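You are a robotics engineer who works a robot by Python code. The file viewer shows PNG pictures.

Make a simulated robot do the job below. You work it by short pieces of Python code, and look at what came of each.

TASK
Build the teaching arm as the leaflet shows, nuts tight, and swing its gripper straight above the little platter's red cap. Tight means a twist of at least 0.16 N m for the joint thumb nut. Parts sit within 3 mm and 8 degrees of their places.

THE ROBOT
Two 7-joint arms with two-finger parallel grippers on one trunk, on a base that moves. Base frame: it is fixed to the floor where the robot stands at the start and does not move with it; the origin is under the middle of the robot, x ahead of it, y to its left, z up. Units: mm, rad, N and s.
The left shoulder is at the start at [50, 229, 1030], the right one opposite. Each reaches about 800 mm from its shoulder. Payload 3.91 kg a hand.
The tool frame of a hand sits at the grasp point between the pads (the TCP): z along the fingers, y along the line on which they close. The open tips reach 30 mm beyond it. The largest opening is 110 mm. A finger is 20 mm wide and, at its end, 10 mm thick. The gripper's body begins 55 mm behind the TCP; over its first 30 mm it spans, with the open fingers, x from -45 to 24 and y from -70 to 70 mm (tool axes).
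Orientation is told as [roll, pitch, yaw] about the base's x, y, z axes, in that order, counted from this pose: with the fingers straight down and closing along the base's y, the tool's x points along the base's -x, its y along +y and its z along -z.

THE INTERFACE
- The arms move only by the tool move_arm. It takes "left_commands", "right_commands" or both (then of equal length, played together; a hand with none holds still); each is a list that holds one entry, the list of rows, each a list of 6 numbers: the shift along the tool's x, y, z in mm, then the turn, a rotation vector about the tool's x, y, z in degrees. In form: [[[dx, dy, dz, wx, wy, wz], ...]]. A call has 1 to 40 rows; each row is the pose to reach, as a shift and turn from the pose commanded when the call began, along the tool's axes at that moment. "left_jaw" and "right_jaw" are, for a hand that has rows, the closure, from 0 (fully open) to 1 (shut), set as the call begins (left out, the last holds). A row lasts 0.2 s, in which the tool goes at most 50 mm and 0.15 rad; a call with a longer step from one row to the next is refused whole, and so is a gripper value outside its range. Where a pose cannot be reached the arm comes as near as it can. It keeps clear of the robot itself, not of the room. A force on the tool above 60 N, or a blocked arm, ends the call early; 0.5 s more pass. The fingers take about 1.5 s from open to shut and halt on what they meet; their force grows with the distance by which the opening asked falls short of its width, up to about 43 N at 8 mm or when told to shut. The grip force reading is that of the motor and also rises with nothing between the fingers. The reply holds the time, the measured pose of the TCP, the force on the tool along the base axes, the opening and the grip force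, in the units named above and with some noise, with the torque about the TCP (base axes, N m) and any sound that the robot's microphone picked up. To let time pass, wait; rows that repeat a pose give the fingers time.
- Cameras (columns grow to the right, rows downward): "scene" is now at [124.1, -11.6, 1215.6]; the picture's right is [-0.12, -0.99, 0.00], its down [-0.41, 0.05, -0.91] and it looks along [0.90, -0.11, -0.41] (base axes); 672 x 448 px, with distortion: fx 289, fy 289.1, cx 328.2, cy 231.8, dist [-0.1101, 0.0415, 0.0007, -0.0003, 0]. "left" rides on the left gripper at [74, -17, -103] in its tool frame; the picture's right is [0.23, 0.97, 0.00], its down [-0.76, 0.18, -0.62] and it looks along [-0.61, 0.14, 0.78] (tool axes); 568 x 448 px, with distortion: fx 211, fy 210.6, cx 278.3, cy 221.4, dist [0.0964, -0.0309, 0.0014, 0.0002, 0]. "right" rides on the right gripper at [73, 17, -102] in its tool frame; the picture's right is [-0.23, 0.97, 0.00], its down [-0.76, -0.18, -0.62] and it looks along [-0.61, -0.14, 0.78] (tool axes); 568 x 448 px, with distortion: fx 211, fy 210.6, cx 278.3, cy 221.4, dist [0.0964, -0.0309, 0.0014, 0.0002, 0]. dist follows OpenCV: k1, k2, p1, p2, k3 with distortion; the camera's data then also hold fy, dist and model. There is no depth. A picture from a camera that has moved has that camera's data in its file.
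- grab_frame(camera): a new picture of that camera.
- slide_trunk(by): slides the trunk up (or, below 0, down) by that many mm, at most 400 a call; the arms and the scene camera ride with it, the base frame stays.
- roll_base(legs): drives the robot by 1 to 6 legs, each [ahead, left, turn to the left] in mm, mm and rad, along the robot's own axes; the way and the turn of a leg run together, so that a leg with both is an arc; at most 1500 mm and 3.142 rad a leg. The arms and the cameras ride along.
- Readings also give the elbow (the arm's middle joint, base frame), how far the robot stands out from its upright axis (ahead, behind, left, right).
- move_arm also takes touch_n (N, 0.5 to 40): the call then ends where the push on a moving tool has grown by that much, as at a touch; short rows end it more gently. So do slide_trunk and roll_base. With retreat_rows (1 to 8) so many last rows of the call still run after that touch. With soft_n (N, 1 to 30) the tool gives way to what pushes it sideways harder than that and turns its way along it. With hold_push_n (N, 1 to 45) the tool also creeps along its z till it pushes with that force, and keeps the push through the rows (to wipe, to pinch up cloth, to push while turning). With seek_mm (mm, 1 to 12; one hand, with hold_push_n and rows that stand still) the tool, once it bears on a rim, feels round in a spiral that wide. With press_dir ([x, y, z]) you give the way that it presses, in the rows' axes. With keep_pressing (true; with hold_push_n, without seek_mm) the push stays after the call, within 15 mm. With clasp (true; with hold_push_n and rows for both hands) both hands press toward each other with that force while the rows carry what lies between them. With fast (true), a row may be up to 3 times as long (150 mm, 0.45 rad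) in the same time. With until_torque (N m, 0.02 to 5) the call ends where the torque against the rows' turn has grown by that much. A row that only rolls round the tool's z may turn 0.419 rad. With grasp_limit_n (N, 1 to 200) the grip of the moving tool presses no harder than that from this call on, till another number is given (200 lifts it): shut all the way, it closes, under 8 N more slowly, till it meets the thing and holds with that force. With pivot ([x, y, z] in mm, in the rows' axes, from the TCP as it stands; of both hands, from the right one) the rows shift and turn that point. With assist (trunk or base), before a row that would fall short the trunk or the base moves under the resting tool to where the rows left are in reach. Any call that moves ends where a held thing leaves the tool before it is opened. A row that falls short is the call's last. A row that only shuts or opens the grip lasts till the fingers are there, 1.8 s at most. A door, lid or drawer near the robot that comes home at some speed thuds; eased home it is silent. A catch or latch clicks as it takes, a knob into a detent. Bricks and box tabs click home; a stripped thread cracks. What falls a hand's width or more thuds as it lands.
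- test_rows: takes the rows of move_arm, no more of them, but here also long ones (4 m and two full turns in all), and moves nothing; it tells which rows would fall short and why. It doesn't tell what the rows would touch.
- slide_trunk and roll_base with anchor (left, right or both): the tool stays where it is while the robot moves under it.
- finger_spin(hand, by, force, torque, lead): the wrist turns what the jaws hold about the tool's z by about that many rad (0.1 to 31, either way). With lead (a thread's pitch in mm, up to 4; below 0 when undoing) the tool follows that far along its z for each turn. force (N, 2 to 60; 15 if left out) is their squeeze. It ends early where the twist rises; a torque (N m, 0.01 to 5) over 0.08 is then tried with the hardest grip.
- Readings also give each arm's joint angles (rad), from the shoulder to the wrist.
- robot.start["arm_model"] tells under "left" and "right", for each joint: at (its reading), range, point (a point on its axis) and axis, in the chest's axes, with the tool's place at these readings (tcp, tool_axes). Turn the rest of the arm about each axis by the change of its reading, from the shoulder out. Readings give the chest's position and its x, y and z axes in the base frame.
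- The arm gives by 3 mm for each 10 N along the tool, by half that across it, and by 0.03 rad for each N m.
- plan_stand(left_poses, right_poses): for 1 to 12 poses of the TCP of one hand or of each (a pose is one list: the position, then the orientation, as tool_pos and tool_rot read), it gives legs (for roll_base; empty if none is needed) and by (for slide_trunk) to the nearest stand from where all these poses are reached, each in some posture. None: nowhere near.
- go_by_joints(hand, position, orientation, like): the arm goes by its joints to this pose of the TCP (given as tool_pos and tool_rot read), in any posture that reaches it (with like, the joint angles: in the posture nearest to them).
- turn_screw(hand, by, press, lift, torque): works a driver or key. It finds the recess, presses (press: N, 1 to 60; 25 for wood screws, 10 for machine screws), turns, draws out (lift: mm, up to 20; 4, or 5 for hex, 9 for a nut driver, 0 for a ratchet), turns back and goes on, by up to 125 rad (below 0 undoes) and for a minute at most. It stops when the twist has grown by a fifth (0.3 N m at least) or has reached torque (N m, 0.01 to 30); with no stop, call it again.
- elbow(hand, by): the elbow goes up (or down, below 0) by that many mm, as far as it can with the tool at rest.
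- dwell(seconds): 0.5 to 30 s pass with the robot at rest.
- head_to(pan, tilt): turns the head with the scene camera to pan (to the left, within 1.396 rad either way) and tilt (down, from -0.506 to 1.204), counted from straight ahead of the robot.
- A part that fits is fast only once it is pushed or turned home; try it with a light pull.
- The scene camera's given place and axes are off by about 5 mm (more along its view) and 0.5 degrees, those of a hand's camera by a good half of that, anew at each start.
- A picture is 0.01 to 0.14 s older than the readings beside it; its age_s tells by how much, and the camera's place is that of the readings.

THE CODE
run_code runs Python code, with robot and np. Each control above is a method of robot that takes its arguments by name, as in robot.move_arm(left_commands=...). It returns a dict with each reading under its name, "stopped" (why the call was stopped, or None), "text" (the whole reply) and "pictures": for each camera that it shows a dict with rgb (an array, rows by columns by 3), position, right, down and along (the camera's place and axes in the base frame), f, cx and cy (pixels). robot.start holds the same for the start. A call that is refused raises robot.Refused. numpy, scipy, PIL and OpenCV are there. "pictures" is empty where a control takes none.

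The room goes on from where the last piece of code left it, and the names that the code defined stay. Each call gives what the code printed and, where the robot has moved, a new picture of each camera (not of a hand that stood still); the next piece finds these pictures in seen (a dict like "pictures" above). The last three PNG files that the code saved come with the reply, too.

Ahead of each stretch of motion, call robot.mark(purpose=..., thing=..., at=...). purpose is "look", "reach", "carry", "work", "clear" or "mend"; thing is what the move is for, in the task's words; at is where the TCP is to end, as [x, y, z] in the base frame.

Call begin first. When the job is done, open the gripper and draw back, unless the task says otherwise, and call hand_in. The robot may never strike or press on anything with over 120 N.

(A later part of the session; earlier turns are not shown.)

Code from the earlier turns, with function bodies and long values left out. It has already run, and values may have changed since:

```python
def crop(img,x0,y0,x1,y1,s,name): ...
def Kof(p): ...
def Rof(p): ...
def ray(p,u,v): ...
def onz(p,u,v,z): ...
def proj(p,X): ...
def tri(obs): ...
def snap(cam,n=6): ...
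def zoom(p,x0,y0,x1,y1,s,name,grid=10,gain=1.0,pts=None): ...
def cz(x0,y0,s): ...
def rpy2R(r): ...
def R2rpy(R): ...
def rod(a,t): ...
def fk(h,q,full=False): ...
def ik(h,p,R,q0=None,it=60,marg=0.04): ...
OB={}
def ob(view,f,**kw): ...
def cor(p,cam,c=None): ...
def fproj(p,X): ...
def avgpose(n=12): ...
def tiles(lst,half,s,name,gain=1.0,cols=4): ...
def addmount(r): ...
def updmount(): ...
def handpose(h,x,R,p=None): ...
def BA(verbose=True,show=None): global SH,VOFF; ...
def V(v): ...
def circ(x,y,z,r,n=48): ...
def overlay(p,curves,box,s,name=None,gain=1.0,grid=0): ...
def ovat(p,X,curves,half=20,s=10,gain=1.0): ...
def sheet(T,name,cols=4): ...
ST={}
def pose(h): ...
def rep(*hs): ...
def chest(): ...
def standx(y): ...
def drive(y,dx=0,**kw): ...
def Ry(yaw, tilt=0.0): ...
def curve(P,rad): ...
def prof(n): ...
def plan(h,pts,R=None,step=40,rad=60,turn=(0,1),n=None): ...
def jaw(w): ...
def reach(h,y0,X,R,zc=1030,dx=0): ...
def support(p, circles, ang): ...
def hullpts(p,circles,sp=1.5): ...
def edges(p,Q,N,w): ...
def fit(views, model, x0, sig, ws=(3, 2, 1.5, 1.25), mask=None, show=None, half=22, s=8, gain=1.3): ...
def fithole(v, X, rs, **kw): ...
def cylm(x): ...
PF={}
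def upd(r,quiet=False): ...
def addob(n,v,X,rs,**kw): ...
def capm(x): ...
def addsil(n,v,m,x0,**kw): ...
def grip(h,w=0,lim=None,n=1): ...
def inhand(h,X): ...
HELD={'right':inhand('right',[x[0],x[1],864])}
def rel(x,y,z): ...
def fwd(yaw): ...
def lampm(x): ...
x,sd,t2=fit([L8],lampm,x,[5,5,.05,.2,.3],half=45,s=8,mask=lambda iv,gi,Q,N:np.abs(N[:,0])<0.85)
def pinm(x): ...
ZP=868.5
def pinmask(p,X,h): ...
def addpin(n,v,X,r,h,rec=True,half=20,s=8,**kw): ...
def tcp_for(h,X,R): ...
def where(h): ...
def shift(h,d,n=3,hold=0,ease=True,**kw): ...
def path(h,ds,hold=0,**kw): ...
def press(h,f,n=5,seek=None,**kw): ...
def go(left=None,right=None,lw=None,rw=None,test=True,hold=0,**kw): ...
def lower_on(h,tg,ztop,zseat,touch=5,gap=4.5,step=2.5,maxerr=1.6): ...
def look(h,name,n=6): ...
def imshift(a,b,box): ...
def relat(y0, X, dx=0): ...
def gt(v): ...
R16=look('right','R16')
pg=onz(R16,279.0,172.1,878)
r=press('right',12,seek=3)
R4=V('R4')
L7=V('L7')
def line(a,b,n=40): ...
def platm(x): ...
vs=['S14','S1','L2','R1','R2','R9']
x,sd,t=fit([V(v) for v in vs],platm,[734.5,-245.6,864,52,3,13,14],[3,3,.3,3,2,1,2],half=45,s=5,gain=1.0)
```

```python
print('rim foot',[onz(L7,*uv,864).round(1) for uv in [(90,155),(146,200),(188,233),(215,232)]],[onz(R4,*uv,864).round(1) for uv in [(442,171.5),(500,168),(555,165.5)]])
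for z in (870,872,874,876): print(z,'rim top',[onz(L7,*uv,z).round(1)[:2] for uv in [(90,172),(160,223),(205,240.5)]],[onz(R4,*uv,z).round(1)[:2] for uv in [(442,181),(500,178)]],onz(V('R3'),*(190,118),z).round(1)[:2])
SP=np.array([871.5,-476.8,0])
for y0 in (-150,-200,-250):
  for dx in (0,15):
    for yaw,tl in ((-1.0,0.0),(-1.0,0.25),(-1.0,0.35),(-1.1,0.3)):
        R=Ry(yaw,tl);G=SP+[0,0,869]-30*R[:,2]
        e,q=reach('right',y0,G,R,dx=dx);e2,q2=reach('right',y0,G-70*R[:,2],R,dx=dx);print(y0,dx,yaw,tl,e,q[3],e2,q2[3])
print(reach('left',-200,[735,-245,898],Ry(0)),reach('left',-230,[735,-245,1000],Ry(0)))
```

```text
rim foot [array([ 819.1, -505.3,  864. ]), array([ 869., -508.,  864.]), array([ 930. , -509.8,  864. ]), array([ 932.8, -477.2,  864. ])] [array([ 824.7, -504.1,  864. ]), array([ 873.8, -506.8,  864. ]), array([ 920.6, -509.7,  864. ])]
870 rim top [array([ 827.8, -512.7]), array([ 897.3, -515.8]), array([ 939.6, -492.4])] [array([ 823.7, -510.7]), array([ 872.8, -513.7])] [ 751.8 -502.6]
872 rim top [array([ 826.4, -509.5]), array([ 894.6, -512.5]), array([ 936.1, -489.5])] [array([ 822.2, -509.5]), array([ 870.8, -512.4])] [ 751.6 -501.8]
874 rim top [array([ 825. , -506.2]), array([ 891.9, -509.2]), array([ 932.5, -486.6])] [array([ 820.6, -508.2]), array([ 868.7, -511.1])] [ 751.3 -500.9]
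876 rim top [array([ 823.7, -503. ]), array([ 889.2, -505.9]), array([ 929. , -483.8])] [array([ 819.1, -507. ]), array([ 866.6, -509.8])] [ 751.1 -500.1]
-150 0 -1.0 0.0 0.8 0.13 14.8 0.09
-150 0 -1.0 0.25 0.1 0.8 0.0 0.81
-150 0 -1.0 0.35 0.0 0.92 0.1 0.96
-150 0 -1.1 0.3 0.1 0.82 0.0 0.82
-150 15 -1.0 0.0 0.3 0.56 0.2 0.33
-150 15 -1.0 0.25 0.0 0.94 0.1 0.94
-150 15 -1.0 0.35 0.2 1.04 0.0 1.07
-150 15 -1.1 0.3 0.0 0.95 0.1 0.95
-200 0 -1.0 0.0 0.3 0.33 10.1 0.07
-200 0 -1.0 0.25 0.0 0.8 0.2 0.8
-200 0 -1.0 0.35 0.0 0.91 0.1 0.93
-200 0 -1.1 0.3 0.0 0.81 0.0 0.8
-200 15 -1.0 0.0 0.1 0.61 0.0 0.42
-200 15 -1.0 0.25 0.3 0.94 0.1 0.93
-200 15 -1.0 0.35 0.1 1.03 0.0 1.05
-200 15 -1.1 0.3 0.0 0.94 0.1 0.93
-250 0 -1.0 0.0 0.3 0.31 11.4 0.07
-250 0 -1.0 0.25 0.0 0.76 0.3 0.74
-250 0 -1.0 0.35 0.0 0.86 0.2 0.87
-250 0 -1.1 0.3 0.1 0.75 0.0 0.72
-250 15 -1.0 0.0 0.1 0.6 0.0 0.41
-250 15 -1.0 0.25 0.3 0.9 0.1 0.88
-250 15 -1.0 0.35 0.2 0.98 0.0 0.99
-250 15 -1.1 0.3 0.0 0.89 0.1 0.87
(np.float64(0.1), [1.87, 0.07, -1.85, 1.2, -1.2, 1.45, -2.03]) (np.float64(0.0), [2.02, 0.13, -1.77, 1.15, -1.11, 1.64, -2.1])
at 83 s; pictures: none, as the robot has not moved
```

```python
robot.mark(purpose='clear',thing='green lamp',at=[656,444,1020])
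grip('right',38);HELD['right']=None
robot.mark(purpose='reach',thing='dark spacer and platter',at=[871,-477,898])
x,R=pose('right')
go(right=dict(pts=[x+[0,0,135],rel(420,-240,1040)],R=Ry(-1.2),turn=(0.35,1)),rw=None)
drive(-205,dx=15)
go(right=dict(pts=[[820,-477,1030],[871.3,-476.8,955]],R=Ry(-1.2)),left=dict(pts=[[720,-230,1050],[734.7,-245.3,945]],R=Ry(-0.05),rad=90),rw=51,lw=44)
R17=look('right','R17');L17=look('left','L17');S17=look('scene','S17');gt('R17');gt('L17')
def ringm(rh):
    return lambda x:[[(x[0],x[1],x[2],x[3]),(x[0],x[1],x[2]+x[4]-.6,x[3]),(x[0],x[1],x[2]+x[4],x[3]-.6)]]
xs,sd,t=fit([R17],ringm(5),[871.3,-476.8,864,19.8,14],[5,5,.05,.5,.3],half=40,s=6);print(xs.round(1),sd.round(1))
xp,sd,t2=fit([L17],platm,PF['plat'],[4,4,.05,1,.1,.3,.3],half=80,s=3,gain=1.0);print(xp.round(1),sd.round(1));sheet(t+t2,'a.png',2)
```

```text
R [656.6, 444.6, 903.0] [0.003, -0.003, -0.1] F [-0.2, 0.5, 0.3] T [-0.03, 0.0, 0.0] w 37.8 g 0.1 q [1.93, -0.15, -1.79, 1.31, -1.16, 1.41, -1.68] t 83.4
R [657.5, 80.6, 1040.5] [0.001, -0.003, -1.198] F [0.5, 0.0, 1.5] T [0.0, 0.02, 0.01] w 37.8 g 0.1 q [2.31, 0.86, -1.88, 1.75, -1.07, 1.74, -1.11] t 86.9
!! stopped in leg 1: the robot was blocked (the scanner: something stands in the base's way); the commanded pose is now the measured one ['stops so far: 1', "stopped in leg 1: the robot was blocked (the scanner: something stands in the base's way); the commanded pose is now the measured one"]
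base [244.7, 62.7, 1029.9] [0.9996, -0.0289, 0.0]
TEST: left hand would fall short: row 15, 16, 17, 18, 19, 20, 21, 22 (row 15: the arm would meet the robot's body; short by 7.0 mm and 0.0 rad; no clear posture reaches the last pose from here; it does with the base 0.0 mm ahead and -200.0 to the left; with assist the robot looks for a place from which the rows are in reach)
right hand would fall short: row 10, 11, 12, 13, 14, 15, 16, 17, 18, 19, 20, 21, 22 (row 10: the arm is stretched; short by 27.0 mm and 0.0 rad; no clear posture reaches the last pose from here; it does with the base 71.0 mm ahead and -71.0 to the left and the trunk moved by 150.0; with assist the robot looks for a place from which the rows are in reach)
Traceback (most recent call last):
  File "code54", line 8, in <module>
    go(right=dict(pts=[[820,-477,1030],[871.3,-476.8,955]],R=Ry(-1.2)),left=dict(pts=[[720,-230,1050],[734.7,-245.3,945]],R=Ry(-0.05),rad=90),rw=51,lw=44)
    ~~^^^^^^^^^^^^^^^^^^^^^^^^^^^^^^^^^^^^^^^^^^^^^^^^^^^^^^^^^^^^^^^^^^^^^^^^^^^^^^^^^^^^^^^^^^^^^^^^^^^^^^^^^^^^^^^^^^^^^^^^^^^^^^^^^^^^^^^^^^^^^^^^^^^^
  File "code42", line 12, in go
    if test!='force': raise RuntimeError('not moved')
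                      ^^^^^^^^^^^^^^^^^^^^^^^^^^^^^^^
RuntimeError: not moved
at 94 s; pictures: scene, right, left
```

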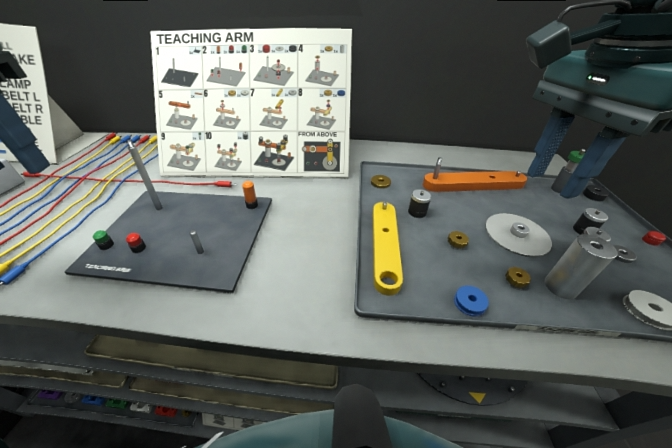

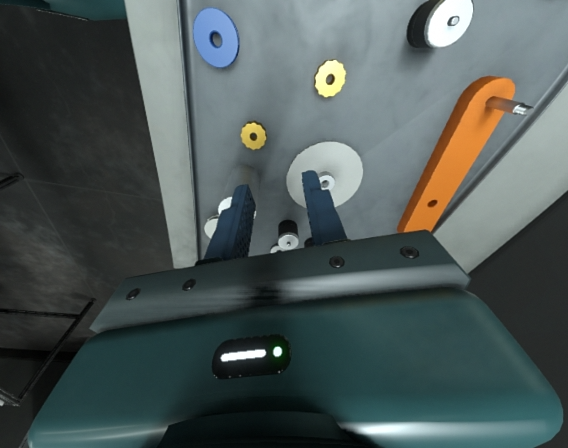

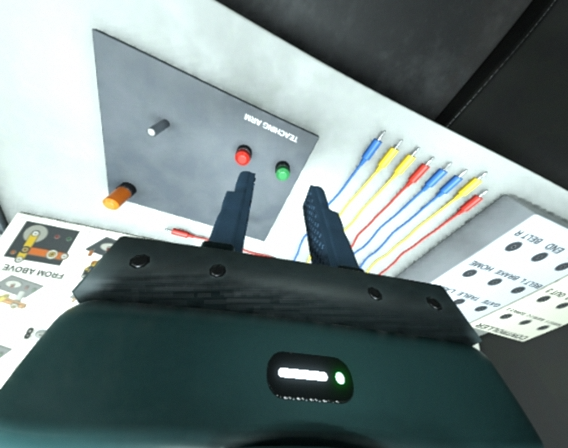

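```python
print(ST['text'])
for zc in (1030,1080,1110):
  for dx in (-3,-10):
    for yaw,tl in ((-1.2,0.0),(-1.15,0.08),(-1.1,0.12)):
        R=Ry(yaw,tl);G=SP+[0,0,868]-30*R[:,2]
        e,q=reach('right',-220,G,R,zc,dx);e2,q2=reach('right',-220,G-55*R[:,2],R,zc,dx);print(zc,dx,yaw,tl,e,q[3],e2,q2[3])
R=look('right','R17');zoom(R,0,0,200,260,4,'a.png',20,gain=2.5)
```

```text
time: 93.9
left_tool_pos: [604.2, 420.5, 1068.3]
left_tool_rot: [-0.007, -0.004, 0.123]
left_force: [-0.3, -0.2, 0.5]
left_wrist_torque: [0.04, -0.01, -0.06]
left_width: 38.1
left_grasp_force: 0.1
left_joint angles: [2.515, 1.241, -1.916, 1.836, -1.121, 2.012, -2.344]
left_elbow: [382.1, 576.5, 1120.4]
right_tool_pos: [656.8, -188.4, 1041.1]
right_tool_rot: [0.001, -0.003, -1.196]
right_force: [0.2, -0.4, -0.5]
right_wrist_torque: [0.01, 0.0, 0.02]
right_width: 37.8
right_grasp_force: 0.1
right_joint angles: [2.306, 0.855, -1.885, 1.751, -1.068, 1.74, -1.112]
right_elbow: [445.0, -393.7, 1170.3]
trunk travel left (down, up): [-249.0, 254.0]
robot x, y, heading: [249.0, 62.0, -0.034]
stands out: [481.0, 295.0, 581.0, 520.0]
chest position: [244.7, 62.7, 1029.9]
chest axes: [[0.9996, -0.0289, 0.0], [0.0289, 0.9996, 0.0], [0.0, 0.0, 1.0]]
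head pan, tilt: [0.082, 0.723]
stops so far: 1
stopped in leg 1: the robot was blocked (the scanner: something stands in the base's way); the commanded pose is now the measured one
1030 -3 -1.2 0.0 0.2 0.19 9.1 0.07
1030 -3 -1.15 0.08 0.0 0.45 0.3 0.3
1030 -3 -1.1 0.12 0.3 0.54 0.0 0.45
1030 -10 -1.2 0.0 33.3 0.28 17.3 0.07
1030 -10 -1.15 0.08 0.2 0.24 24.1 0.23
1030 -10 -1.1 0.12 0.1 0.4 0.1 0.25
1080 -3 -1.2 0.0 0.1 0.32 0.4 0.13
1080 -3 -1.15 0.08 0.0 0.5 0.0 0.48
1080 -3 -1.1 0.12 0.0 0.58 0.2 0.58
1080 -10 -1.2 0.0 16.8 0.21 29.8 0.3
1080 -10 -1.15 0.08 0.1 0.34 0.3 0.31
1080 -10 -1.1 0.12 0.1 0.46 0.0 0.46
1110 -3 -1.2 0.0 0.1 0.31 0.1 0.29
1110 -3 -1.15 0.08 0.1 0.49 0.0 0.52
1110 -3 -1.1 0.12 0.0 0.57 0.2 0.61
1110 -10 -1.2 0.0 21.5 0.22 26.2 0.23
1110 -10 -1.15 0.08 0.1 0.33 0.2 0.38
1110 -10 -1.1 0.12 0.3 0.46 0.0 0.5
at 94 s; pictures: a.png
```

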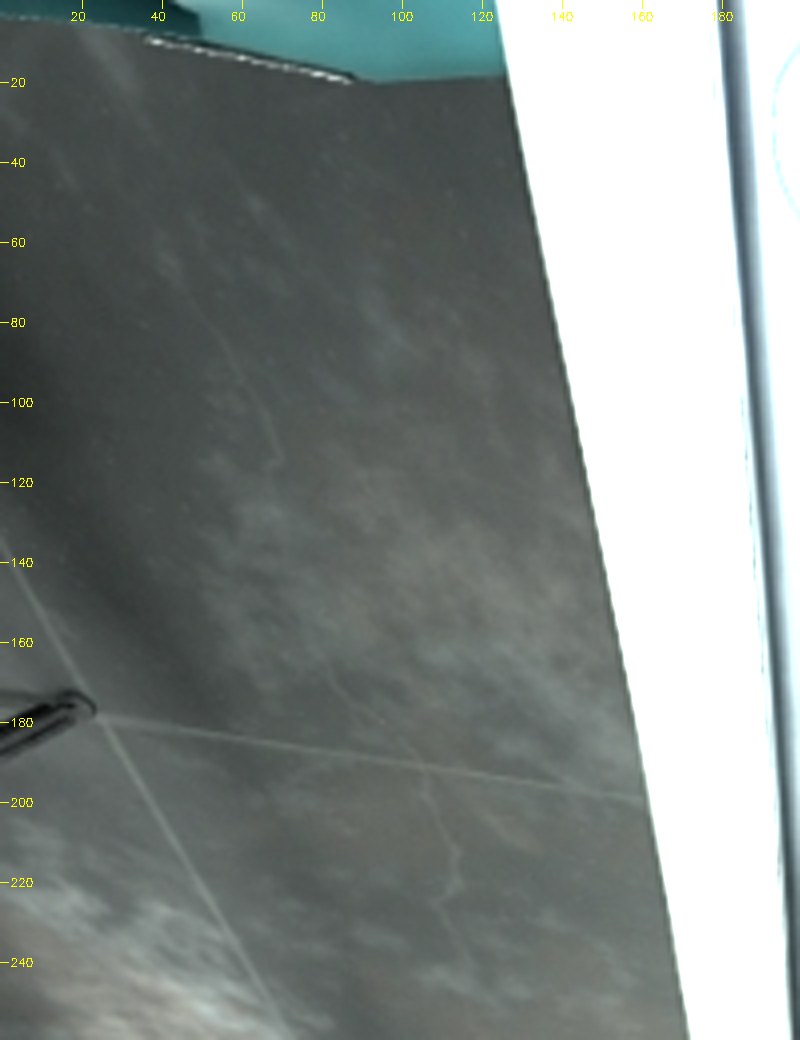

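```python
_drive=drive
def drive(y,dx=-4,**kw):
    r=_drive(y,dx,**kw)
    if r['stopped']: raise RuntimeError('base stopped')
    return r
drive(-220)
upd(robot.slide_trunk(by=70));print(ST['chest position'])
RS=Ry(-1.15,0.08);GS=SP+[0,0,868]-30*RS[:,2]
go(right=dict(pts=[[830,-474,1030],GS-55*RS[:,2]],R=RS),left=dict(pts=[[720,-230,1060],[734.7,-245.3,945]],R=Ry(-0.05),rad=90),rw=51,lw=44)
R17=look('right','R17');L17=look('left','L17');S17=look('scene','S17');gt('R17');gt('L17')
def ringm(x): return [[(x[0],x[1],x[2],x[3]),(x[0],x[1],x[2]+x[4]-.6,x[3]),(x[0],x[1],x[2]+x[4],x[3]-.6)]]
xs,sd,t=fit([R17],ringm,[871.3,-476.8,864,19.8,14],[5,5,.05,.5,.3],half=40,s=6);print(xs.round(1),sd.round(1))
xp,sd,t2=fit([L17],platm,PF['plat'],[4,4,.05,1,.1,.3,.3],half=80,s=3,gain=1.0);print(xp.round(1),sd.round(1));sheet(t+t2,'a.png',2)
```

```text
!! None ['stops so far: 1']
base [219.7, -220.3, 1029.6] [0.999, -0.0445, -0.0002]
!! None ['stops so far: 1']
[219.0, -221.0, 1098.6]
!! None ['stops so far: 1']
L [734.6, -244.8, 943.8] [0.004, 0.0, -0.045] F [0.0, 0.0, -0.1] T [-0.01, 0.0, 0.0] w 43.9 g 0.0 q [1.89, 0.1, -1.96, 1.23, -1.14, 1.36, -2.12] t 102.0
R [869.3, -468.8, 953.1] [-0.002, -0.073, -1.145] F [-0.2, 0.2, -0.2] T [0.0, 0.01, -0.02] w 51.0 g 0.1 q [1.71, 0.14, -1.95, 0.39, -1.26, 1.55, -1.82] t 102.0
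R17 given-tool [-1.4  3.5 -1.3] [-1.1 -3.9 -2.1]
L17 given-tool [ 1.1 -0.8  0.2] [-2.2  1.1 -1.4]
[ 871.1 -478.1  864.    20.2   14.1] [0.1 0.2 0.  0.1 0.3]
[ 734.9 -244.7  865.1   54.6    1.4   13.7   13.3] [0.1 0.1 0.  0.1 0.1 0.1 0.3]
at 102 s; pictures: scene, right, left, a.png
```

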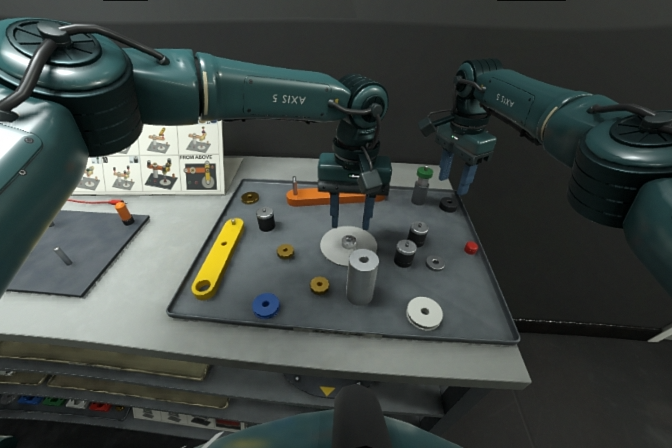

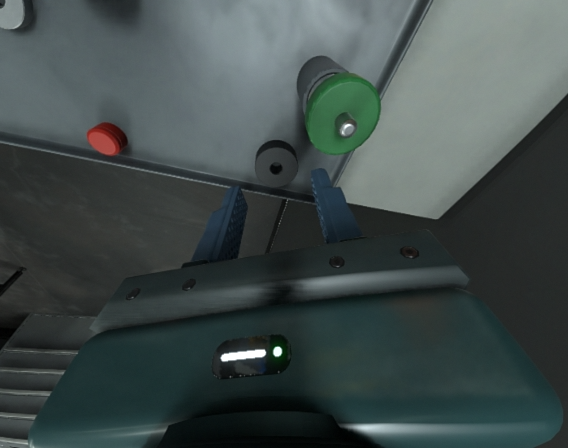

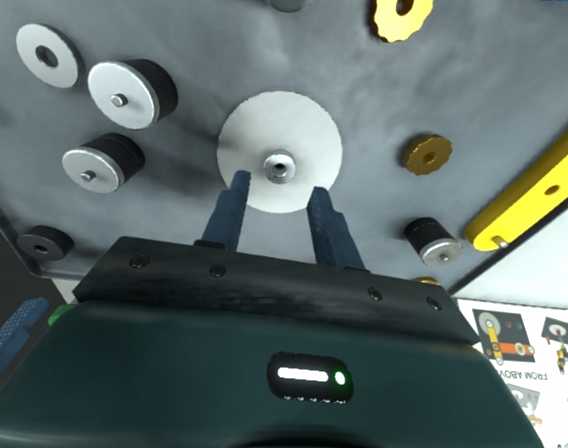

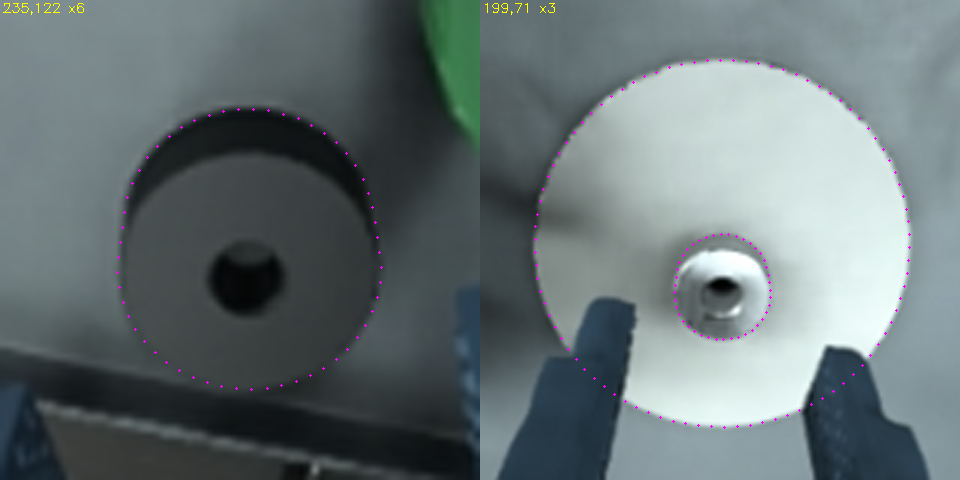

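```python
upd_known_extra=('stops so far',)
def upd(r,quiet=False):
    for k,v in r.items():
        if k not in('pictures','text'): ST[k]=v
    ST['text']=r['text']
    known=('time','left_','right_','trunk','robot x','stands','chest','head','left joints allow','right joints allow','stops so far: 1','stopped in')
    extra=[l for l in r['text'].split('\n') if not l.startswith(known)]
    if extra or r.get('stopped'): print('!!',r.get('stopped'),extra)
    return r
xk,sd,t=fit([R17,V('S2'),V('L5')],ringm,[889.3,-410,935,17.8,12],[4,4,3,1,2],half=50,s=5);print('knob',xk.round(1),sd.round(1));sheet(t,'a.png',3);PF['knob']=xk
GS=np.array([xs[0],xs[1],868])-30*RS[:,2]
K=(circ(xk[0],xk[1],xk[2]+xk[4],xk[3])-GS)@RS;print('knob top in tool frame: x min',K[:,0].min().round(1),'z',K[:,2].min().round(1),K[:,2].max().round(1))
assert K[:,0].min()>27
go(right=dict(pts=[GS],step=18),left=dict(pts=[[xp[0],xp[1],899.3]],step=18))
```

```text
knob [ 889.4 -410.7  934.3   16.6   14.9] [0.2 0.1 0.4 0.1 0.5]
knob top in tool frame: x min 30.8 z -56.5 -53.9
L [736.7, -245.3, 899.6] [0.004, -0.001, -0.045] F [0.2, -0.1, -0.6] T [-0.02, 0.03, -0.01] w 43.9 g 0.1 q [1.82, 0.09, -2.0, 1.23, -1.19, 1.29, -2.11] t 103.5
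R [869.8, -477.4, 898.4] [-0.002, -0.073, -1.145] F [-1.0, 0.0, -0.2] T [0.01, -0.02, 0.0] w 51.0 g 0.0 q [1.63, 0.16, -1.95, 0.4, -1.28, 1.46, -1.82] t 103.5
at 104 s; pictures: scene, right, left, a.png
```

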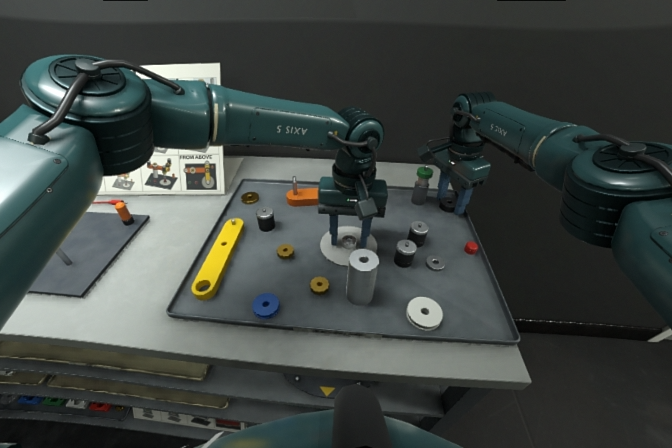

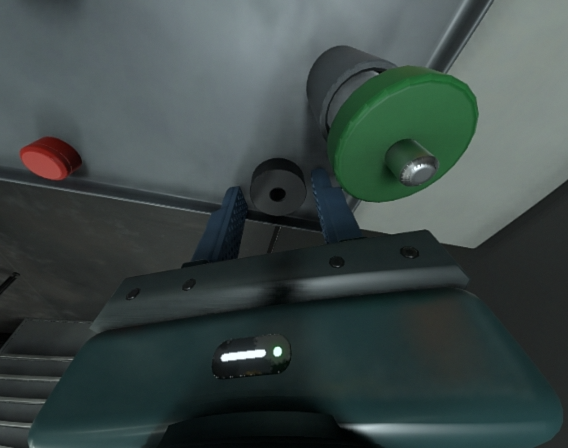

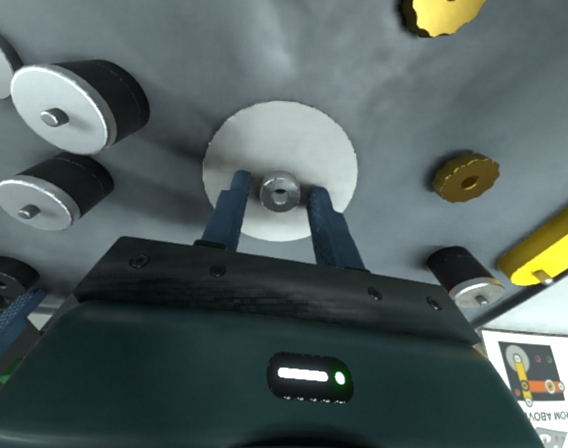

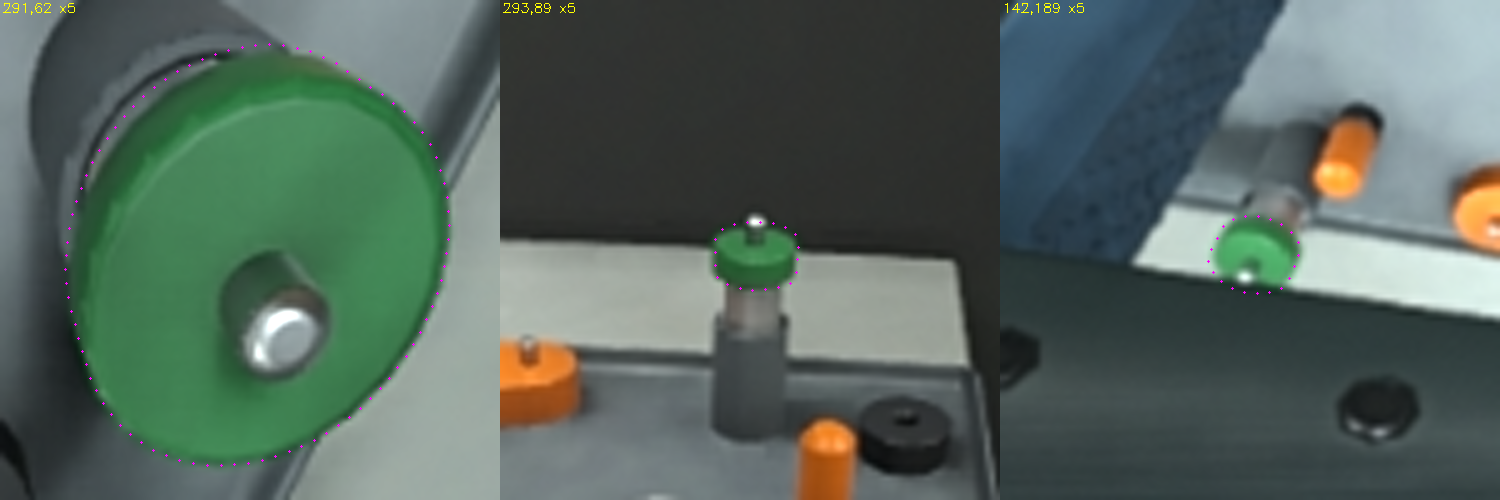

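```python
upd(robot.move_arm(left_commands=[[[0]*6]],right_commands=[[[0]*6]],left_jaw=1.0,right_jaw=1.0,grasp_limit_n=30));rep()
R18=look('right','R18');L18=look('left','L18')
xs,sd,t=fit([R18],ringm,xs,[5,5,.05,.2,.2],half=40,s=8,mask=lambda iv,gi,Q,N:np.abs(N[:,0])<0.8);print(xs.round(1),sd.round(1))
xp,sd,t2=fit([L18],platm,xp,[4,4,.05,.3,.1,.2,.2],half=80,s=4,gain=1.0);print(xp.round(1),sd.round(1));sheet(t+t2,'a.png',2)
HELD['right']=inhand('right',[xs[0],xs[1],864]);HELD['left']=inhand('left',[xp[0],xp[1],864]);print(HELD)
```

```text
L [736.8, -245.3, 899.9] [0.003, -0.001, -0.045] F [0.1, -0.1, -0.3] T [-0.01, 0.0, -0.01] w 27.2 g 28.2 q [1.82, 0.09, -2.0, 1.23, -1.19, 1.29, -2.11] t 104.9
R [869.7, -477.5, 898.4] [-0.002, -0.073, -1.145] F [0.3, -0.1, 0.6] T [-0.03, 0.02, -0.01] w 38.0 g 25.5 q [1.63, 0.16, -1.95, 0.4, -1.28, 1.46, -1.82] t 104.9
[ 869.4 -477.8  864.    20.3   14.2] [0.2 0.1 0.  0.1 0.2]
[ 736.1 -245.1  865.1   54.8    1.4   13.9   13.4] [0.1 0.1 0.  0.1 0.1 0.1 0.2]
{'right': array([ 2.39792916, -0.32259212, 34.31721614]), 'left': array([ 0.73806917,  0.07306155, 35.89966061])}
at 105 s; pictures: scene, right, left, a.png
```

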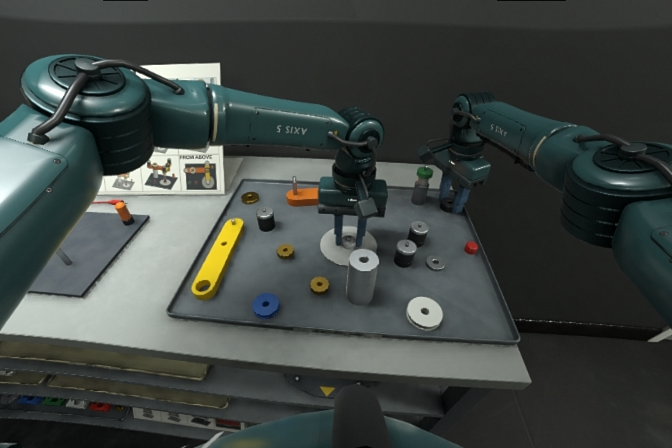

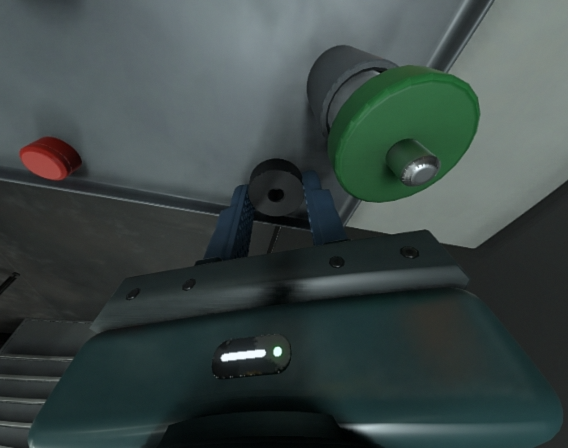

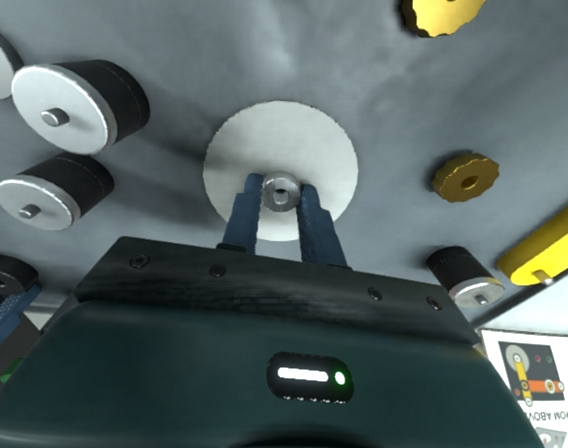

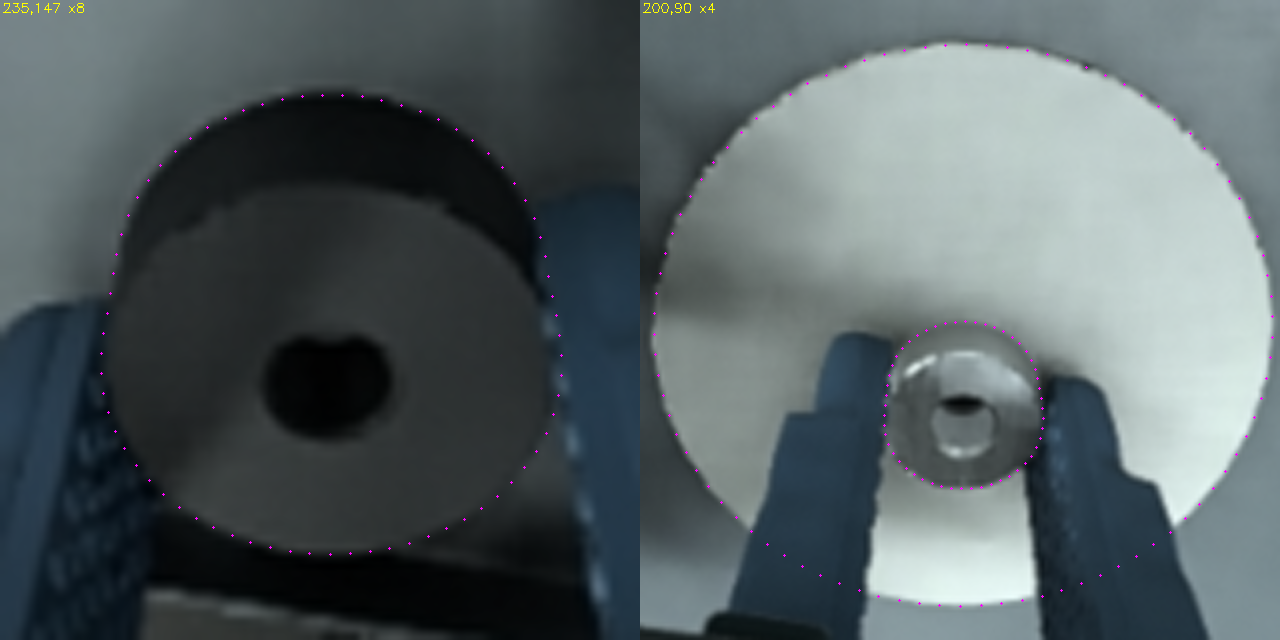

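```python
RS2=Ry(-0.3,0.075);p=tcp_for('right',[655.6,280,950],RS2)
robot.mark(purpose='carry',thing='dark spacer and platter',at=(p-[0,0,81]).round().tolist())
xr,_=pose('right');xl,_=pose('left')
go(right=dict(pts=[xr+[-8,0,135],relat(220,[p[0]-10,p[1],1040],-4)],R=RS2,turn=(0.25,1),delay=2),left=dict(pts=[xl+[0,0,160],rel(380,340,1060)],R=Ry(-0.05)))
drive(220)
go(right=dict(pts=[p],R=RS2))
R19=look('right','R19');S19=look('scene','S19');gt('R19')
T=[addpin('bS','R19',[655.6,279.8,ZP],4.9,41,half=30)[1]]
x,sd,t=fit([R19],lampm,[655.3,384.3,ZP,10.9,29],[5,5,.05,.3,.5],half=30,s=8);print('red',x.round(1));T+=t
c=where('right');T.append(ovat(R19,c,[circ(*c,20.2),circ(*(c+[0,0,14]),5.5)],half=30,s=8,gain=1.8));sheet(T,'a.png',4)
```

```text
L [612.5, 101.5, 1059.2] [0.0, 0.003, -0.058] F [0.0, -0.2, -0.6] T [0.02, 0.0, 0.0] w 27.2 g 28.2 q [2.34, 1.22, -1.98, 1.93, -1.22, 1.78, -2.45] t 108.9
R [621.2, -158.1, 1037.0] [0.002, -0.081, -0.31] F [-1.0, -0.3, -0.4] T [-0.02, 0.0, 0.0] w 37.9 g 25.6 q [2.06, 0.0, -1.71, 1.49, -1.15, 1.49, -1.44] t 108.9
    left part at [ 611.7  101.6 1023.3]
    right part at [ 621.5 -158.5 1002.6]
base [243.8, 215.8, 1098.4] [0.9989, -0.0461, 0.0]
R [657.0, 279.4, 985.1] [0.004, -0.07, -0.3] F [0.0, 0.0, -0.7] T [-0.02, 0.03, -0.02] w 37.9 g 25.7 q [1.97, -0.01, -1.78, 1.49, -1.22, 1.41, -1.45] t 114.0
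    right part at [657.  279.2 950.7]
R19 given-tool [-1.4  0.3 -1.8] [ 2.5 -0.3 -2.3]
bS R19 [655.4 279.7 868.5   4.8  41. ] [0.31 0.29]
red [655.9 385.8 868.5  11.1  28.7]
at 114 s; pictures: scene, right, left, a.png
```

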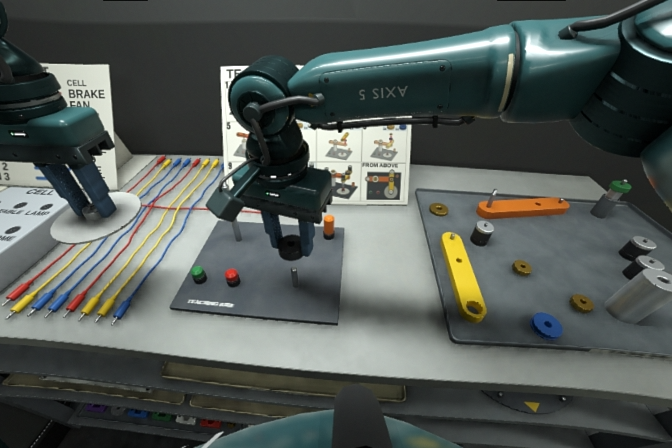

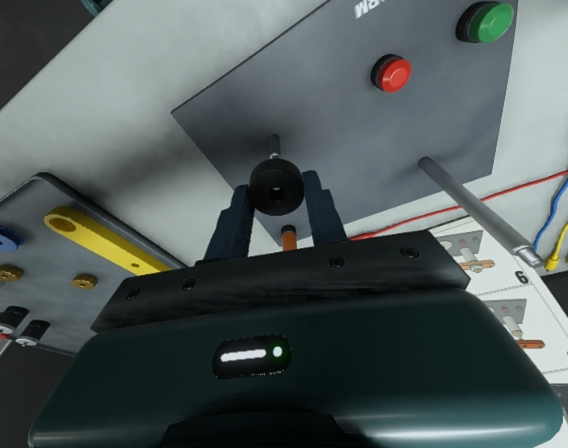

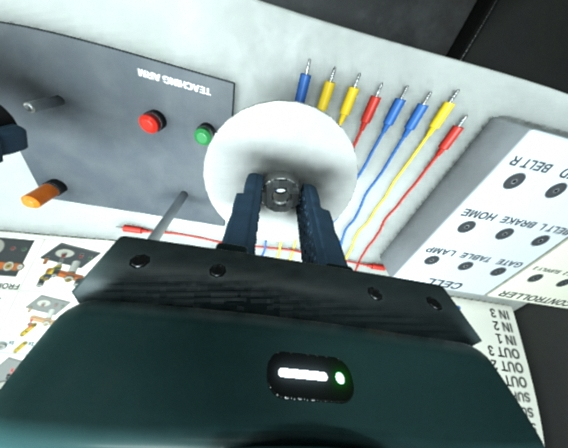

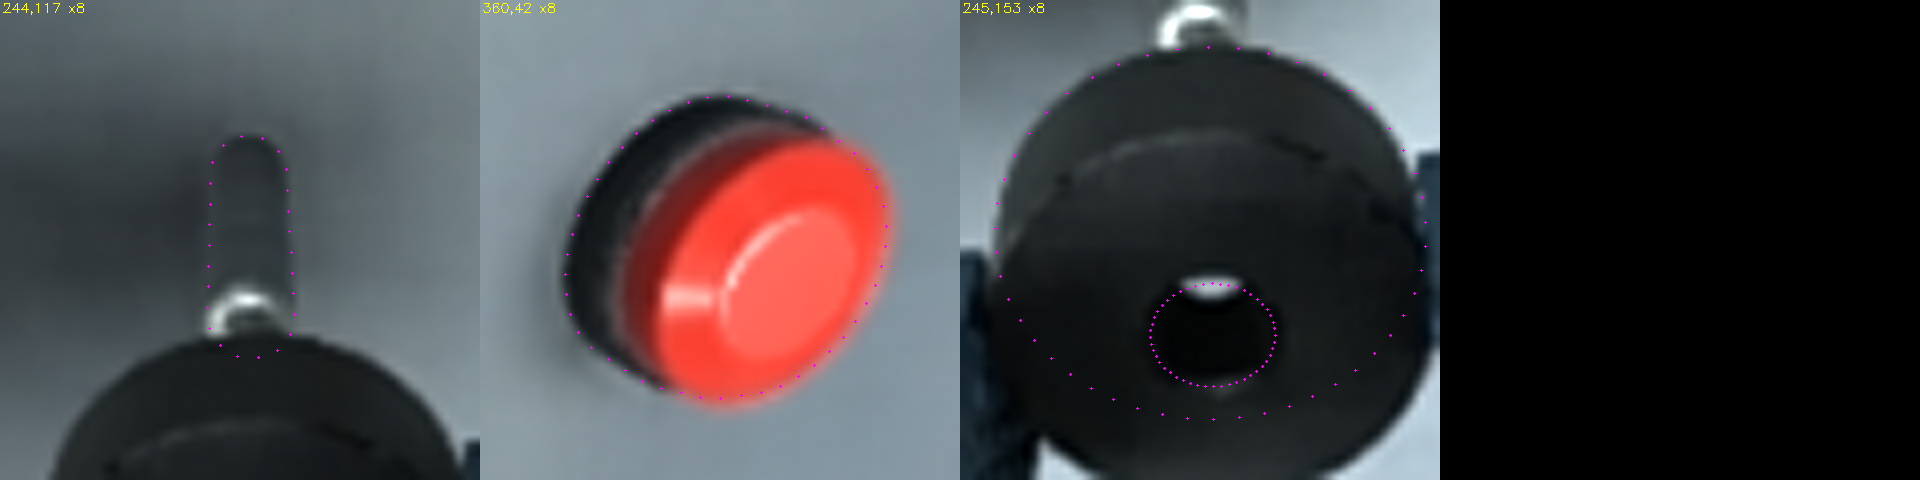

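```python
r=lower_on('right',[655.4,279.7],909.5,868.5,touch=5,step=4)
```

```text
R [654.4, 280.3, 947.5] [0.002, -0.073, -0.301] F [0.3, 0.9, -0.6] T [-0.05, -0.01, -0.01] w 37.9 g 26.0 q [1.92, -0.03, -1.82, 1.52, -1.28, 1.35, -1.41] t 115.3
   part at [654.4 280.  913.1]
err [ 1.  -0.3  0. ]
!! stopped in row 12 (right hand): the force on the tool changed by as much as was asked; the commanded pose now lies on the row's line, as far along as the tool got []
R [655.6, 280.6, 904.1] [-0.001, -0.075, -0.3] F [1.0, -1.9, 1.1] T [-0.07, -0.01, 0.01] w 37.9 g 25.5 q [1.86, -0.05, -1.9, 1.52, -1.33, 1.27, -1.39] t 118.4
   part at [655.7 280.2 869.7]
at 118 s; pictures: scene, right
```

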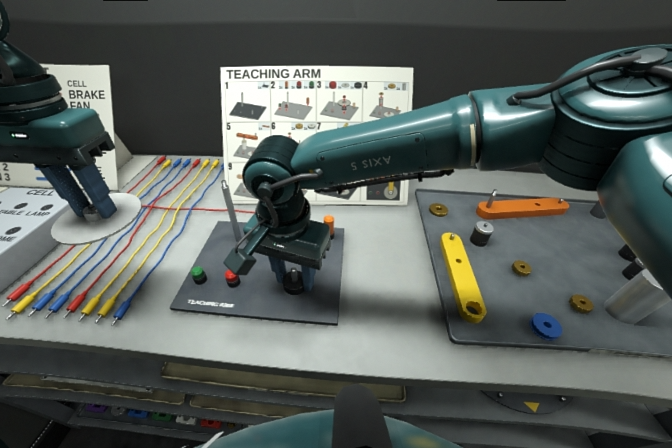

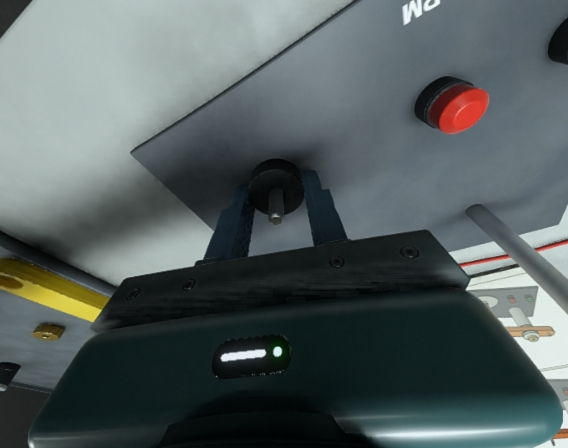

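```python
robot.mark(purpose='clear',thing='dark spacer',at=rel(440,-240,1040).round().tolist())
grip('right',54);HELD['right']=None
x,R=pose('right');Rl=Ry(-0.05);p=tcp_for('left',[655.6,280,940],Rl)
go(right=dict(pts=[x+[0,0,130],rel(440,-240,1040)],R=Ry(-1.4),turn=(0.35,1)))
robot.mark(purpose='carry',thing='platter',at=(p-[0,0,56]).round().tolist())
go(left=dict(pts=[p+[-5,30,85],p],R=Rl,rad=80))
L20=look('left','L20');S20=look('scene','S20');R20=look('right','R20');gt('L20')
LM={'red':(lampm,[655.4,384.8,869,10.9,29]),'green':(lampm,[658.3,444.6,869,10.9,29]),'beacon':(lampm,[777.8,229.3,869,10.6,50]),'spacer':(ringm,[655.6,280,869,20.1,14])}
def bias(p,names,half=30,s=6):
    T=[]
    for n in names:
        m,x0=LM[n]
        try: x,sd,t=fit([p],m,x0,[5,5,.02,.3,.3],half=half,s=s);print(' ',n,(x[:2]-x0[:2]).round(1),sd[:2].round(1));T+=t
        except Exception as e: print(' ',n,'not in view')
    return T
T=bias(L20,['red','green']);c=where('left');T.append(ovat(L20,c,[circ(c[0],c[1],c[2]+2,54.8),circ(655.6,280,869,20)],half=90,s=2));sheet(T,'a.png',4)
```

```text
R [656.4, 282.0, 904.7] [-0.001, -0.075, -0.3] F [0.2, -0.1, 0.4] T [0.01, -0.01, 0.0] w 53.9 g 0.0 q [1.85, -0.05, -1.9, 1.52, -1.33, 1.27, -1.39] t 119.3
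R [671.3, -49.9, 1038.6] [0.002, 0.008, -1.4] F [0.0, -0.8, -0.1] T [0.03, -0.02, 0.01] w 53.9 g 0.1 q [2.18, 0.88, -1.95, 1.8, -1.18, 1.59, -0.94] t 122.7
L [654.7, 281.2, 974.7] [0.003, 0.0, -0.048] F [-0.4, -0.1, -1.3] T [-0.01, 0.03, 0.0] w 27.2 g 27.9 q [2.08, 0.49, -1.96, 1.88, -1.18, 1.32, -1.89] t 125.2
    left part at [654.  281.4 938.8]
L20 given-tool [0.  0.8 0.6] [-3.5  1.1 -1.9]
  red [-0.5  1. ] [0.2 0.2]
  green [-0.6  1.3] [0.1 0.2]
at 125 s; pictures: scene, right, left, a.png
```

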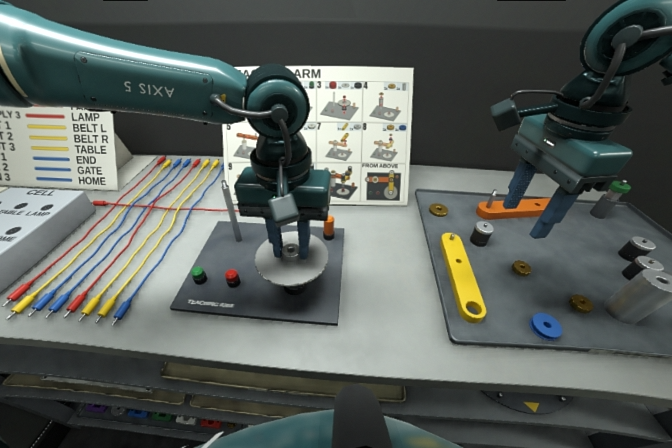

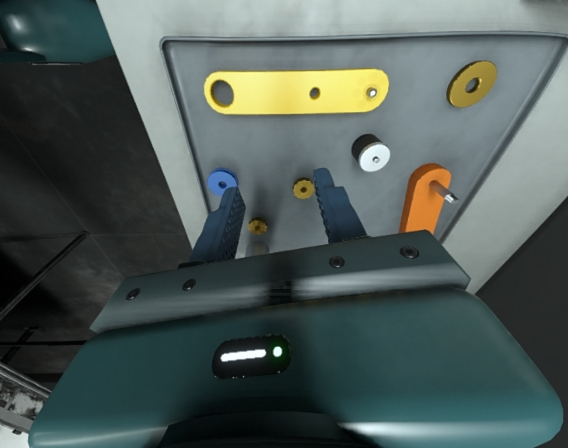

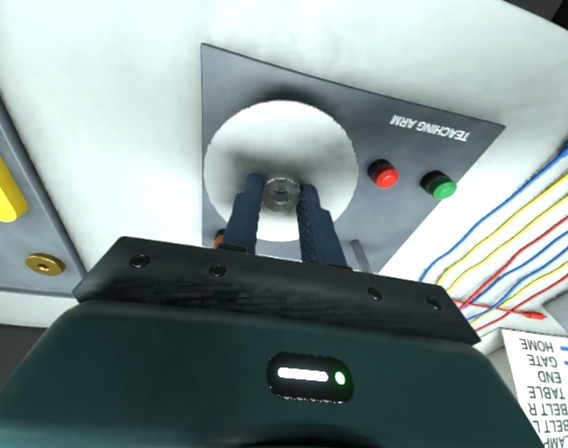

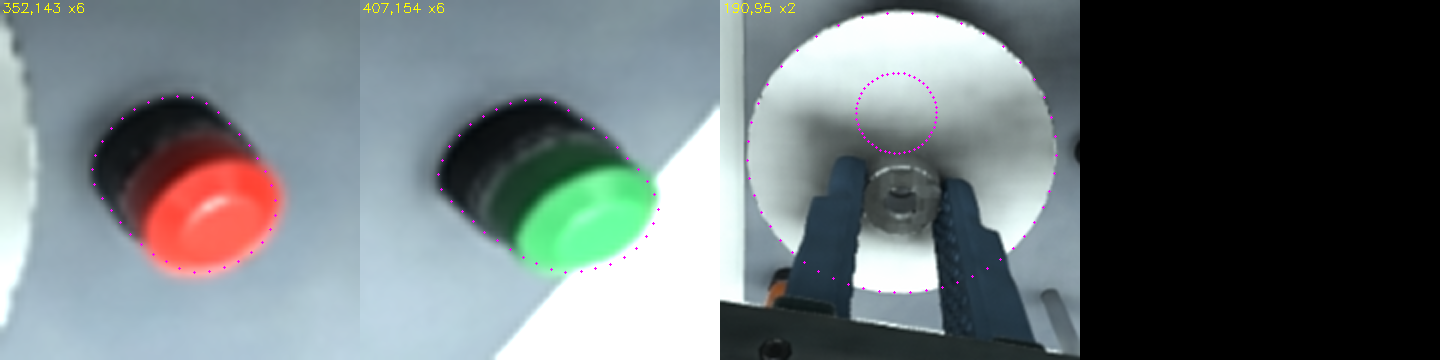

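```python
r=lower_on('left',[655.1,280.6],909.5,883.5,touch=5,step=4)
```

```text
L [658.0, 279.4, 951.8] [0.001, 0.0, -0.048] F [0.4, 0.4, -1.0] T [0.01, -0.04, -0.01] w 27.2 g 27.8 q [2.04, 0.48, -1.98, 1.88, -1.22, 1.29, -1.87] t 126.4
   part at [657.3 279.5 915.9]
err [-2.2  1.1  0. ]
!! stopped in row 10 (left hand): the force on the tool changed by as much as was asked; the commanded pose now lies on the row's line, as far along as the tool got []
L [655.4, 279.4, 921.9] [0.0, -0.003, -0.049] F [2.8, 0.4, 0.4] T [0.01, -0.06, -0.03] w 27.2 g 28.5 q [2.0, 0.47, -2.03, 1.9, -1.28, 1.22, -1.85] t 129.1
   part at [654.8 279.5 886. ]
at 129 s; pictures: scene, left
```

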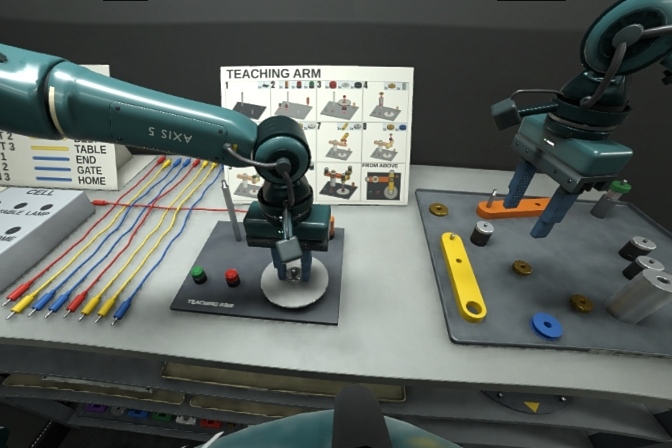

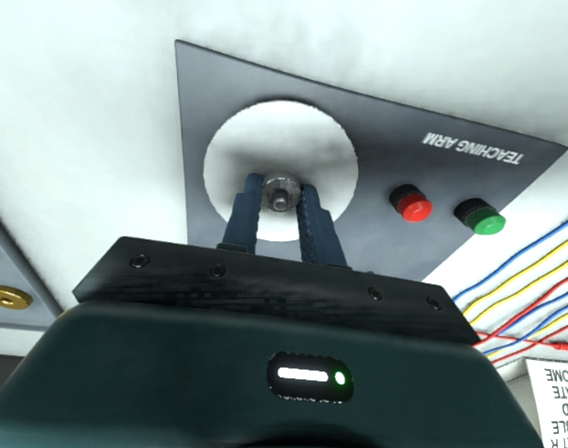

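```python
robot.mark(purpose='clear',thing='platter',at=[655,280,1050])
grip('left',44);HELD['left']=None
L21=look('left','L21')
xp2,sd,t=fit([L21],platm,[655,280,884.6,54.7,1.4,13.8,13.3],[4,4,4,.05,.05,.1,.1],half=80,s=4,gain=1.0);print(xp2.round(1),sd.round(1))
T=bias(L21,['red','green'],half=40,s=8);sheet(t+T,'a.png',3)
robot.mark(purpose='reach',thing='red cap and column',at=[731,-482,897])
x,R=pose('left')
go(left=dict(pts=[x+[0,0,130],relat(-225,[621,-261.5,1050],-4)],R=Ry(-0.05)),lw=None)
drive(-225)
go(right=dict(pts=[[730.7,-482.5,1000],[730.7,-482.5,940]],R=Ry(-1.45)),left=dict(pts=[[620.9,-261.5,1015]],R=Ry(-0.05)),rw=37,lw=64)
R22=look('right','R22');L22=look('left','L22');S22=look('scene','S22');gt('R22');gt('L22')
xs,sd,t=fit([R22],capm,[730.7,-482.5,864,11.1,14],[5,5,.05,.3,.3],half=40,s=6);print(xs.round(1),sd.round(1))
def colm(x): return [[(x[0],x[1],x[2],x[3]),(x[0],x[1],x[2]+x[4]-.8,x[3]),(x[0],x[1],x[2]+x[4],x[3]-.8)],[(x[0],x[1],x[2]+x[4],6.5)]]
xc,sd,t2=fit([L22],colm,[620.9,-261.5,864,22,82.5],[4,4,.05,.3,1],half=60,s=4,gain=1.0);print(xc.round(1),sd.round(1));sheet(t+t2,'b.png',2)
```

```text
L [654.2, 279.2, 922.0] [0.002, -0.003, -0.049] F [0.5, 0.1, 0.1] T [-0.01, -0.01, -0.02] w 44.4 g 0.0 q [2.0, 0.47, -2.03, 1.91, -1.28, 1.22, -1.84] t 129.7
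[654.7 279.4 887.9  54.7   1.4  13.8  13.3] [0.1 0.1 0.2 0.  0.  0.1 0.1]
  red [0.2 0.2] [0.1 0.2]
  green [0.3 0.9] [0.1 0.2]
L [644.0, 176.1, 1050.2] [-0.001, 0.004, -0.05] F [-0.4, 0.6, -0.6] T [0.01, -0.04, -0.03] w 44.4 g 0.1 q [2.15, 0.18, -1.82, 1.6, -1.0, 1.45, -1.83] t 131.9
base [221.8, -218.5, 1101.7] [0.999, -0.0453, 0.0]
L [620.6, -260.8, 1017.7] [-0.001, 0.004, -0.05] F [0.0, -0.2, -0.7] T [-0.01, 0.03, 0.0] w 64.2 g 0.1 q [2.1, 0.16, -1.84, 1.64, -1.05, 1.38, -1.79] t 137.7
R [732.4, -482.8, 938.7] [0.001, -0.002, -1.448] F [-0.5, 0.0, -0.6] T [0.01, -0.02, -0.02] w 37.1 g 0.0 q [1.94, 0.71, -2.04, 1.51, -1.28, 1.38, -1.03] t 137.7
R22 given-tool [0.2 2.2 0.5] [ 1.8 -1.3 -0.4]
L22 given-tool [-1.3 -0.9 -1.6] [-2.3 -1.7 -1. ]
[ 730.8 -482.7  864.    11.1   14.2] [0.1 0.2 0.  0.1 0.3]
[ 622.3 -261.2  864.    22.1   83.7] [0.3 0.1 0.  0.1 0.7]
at 138 s; pictures: scene, right, left, a.png, b.png
```

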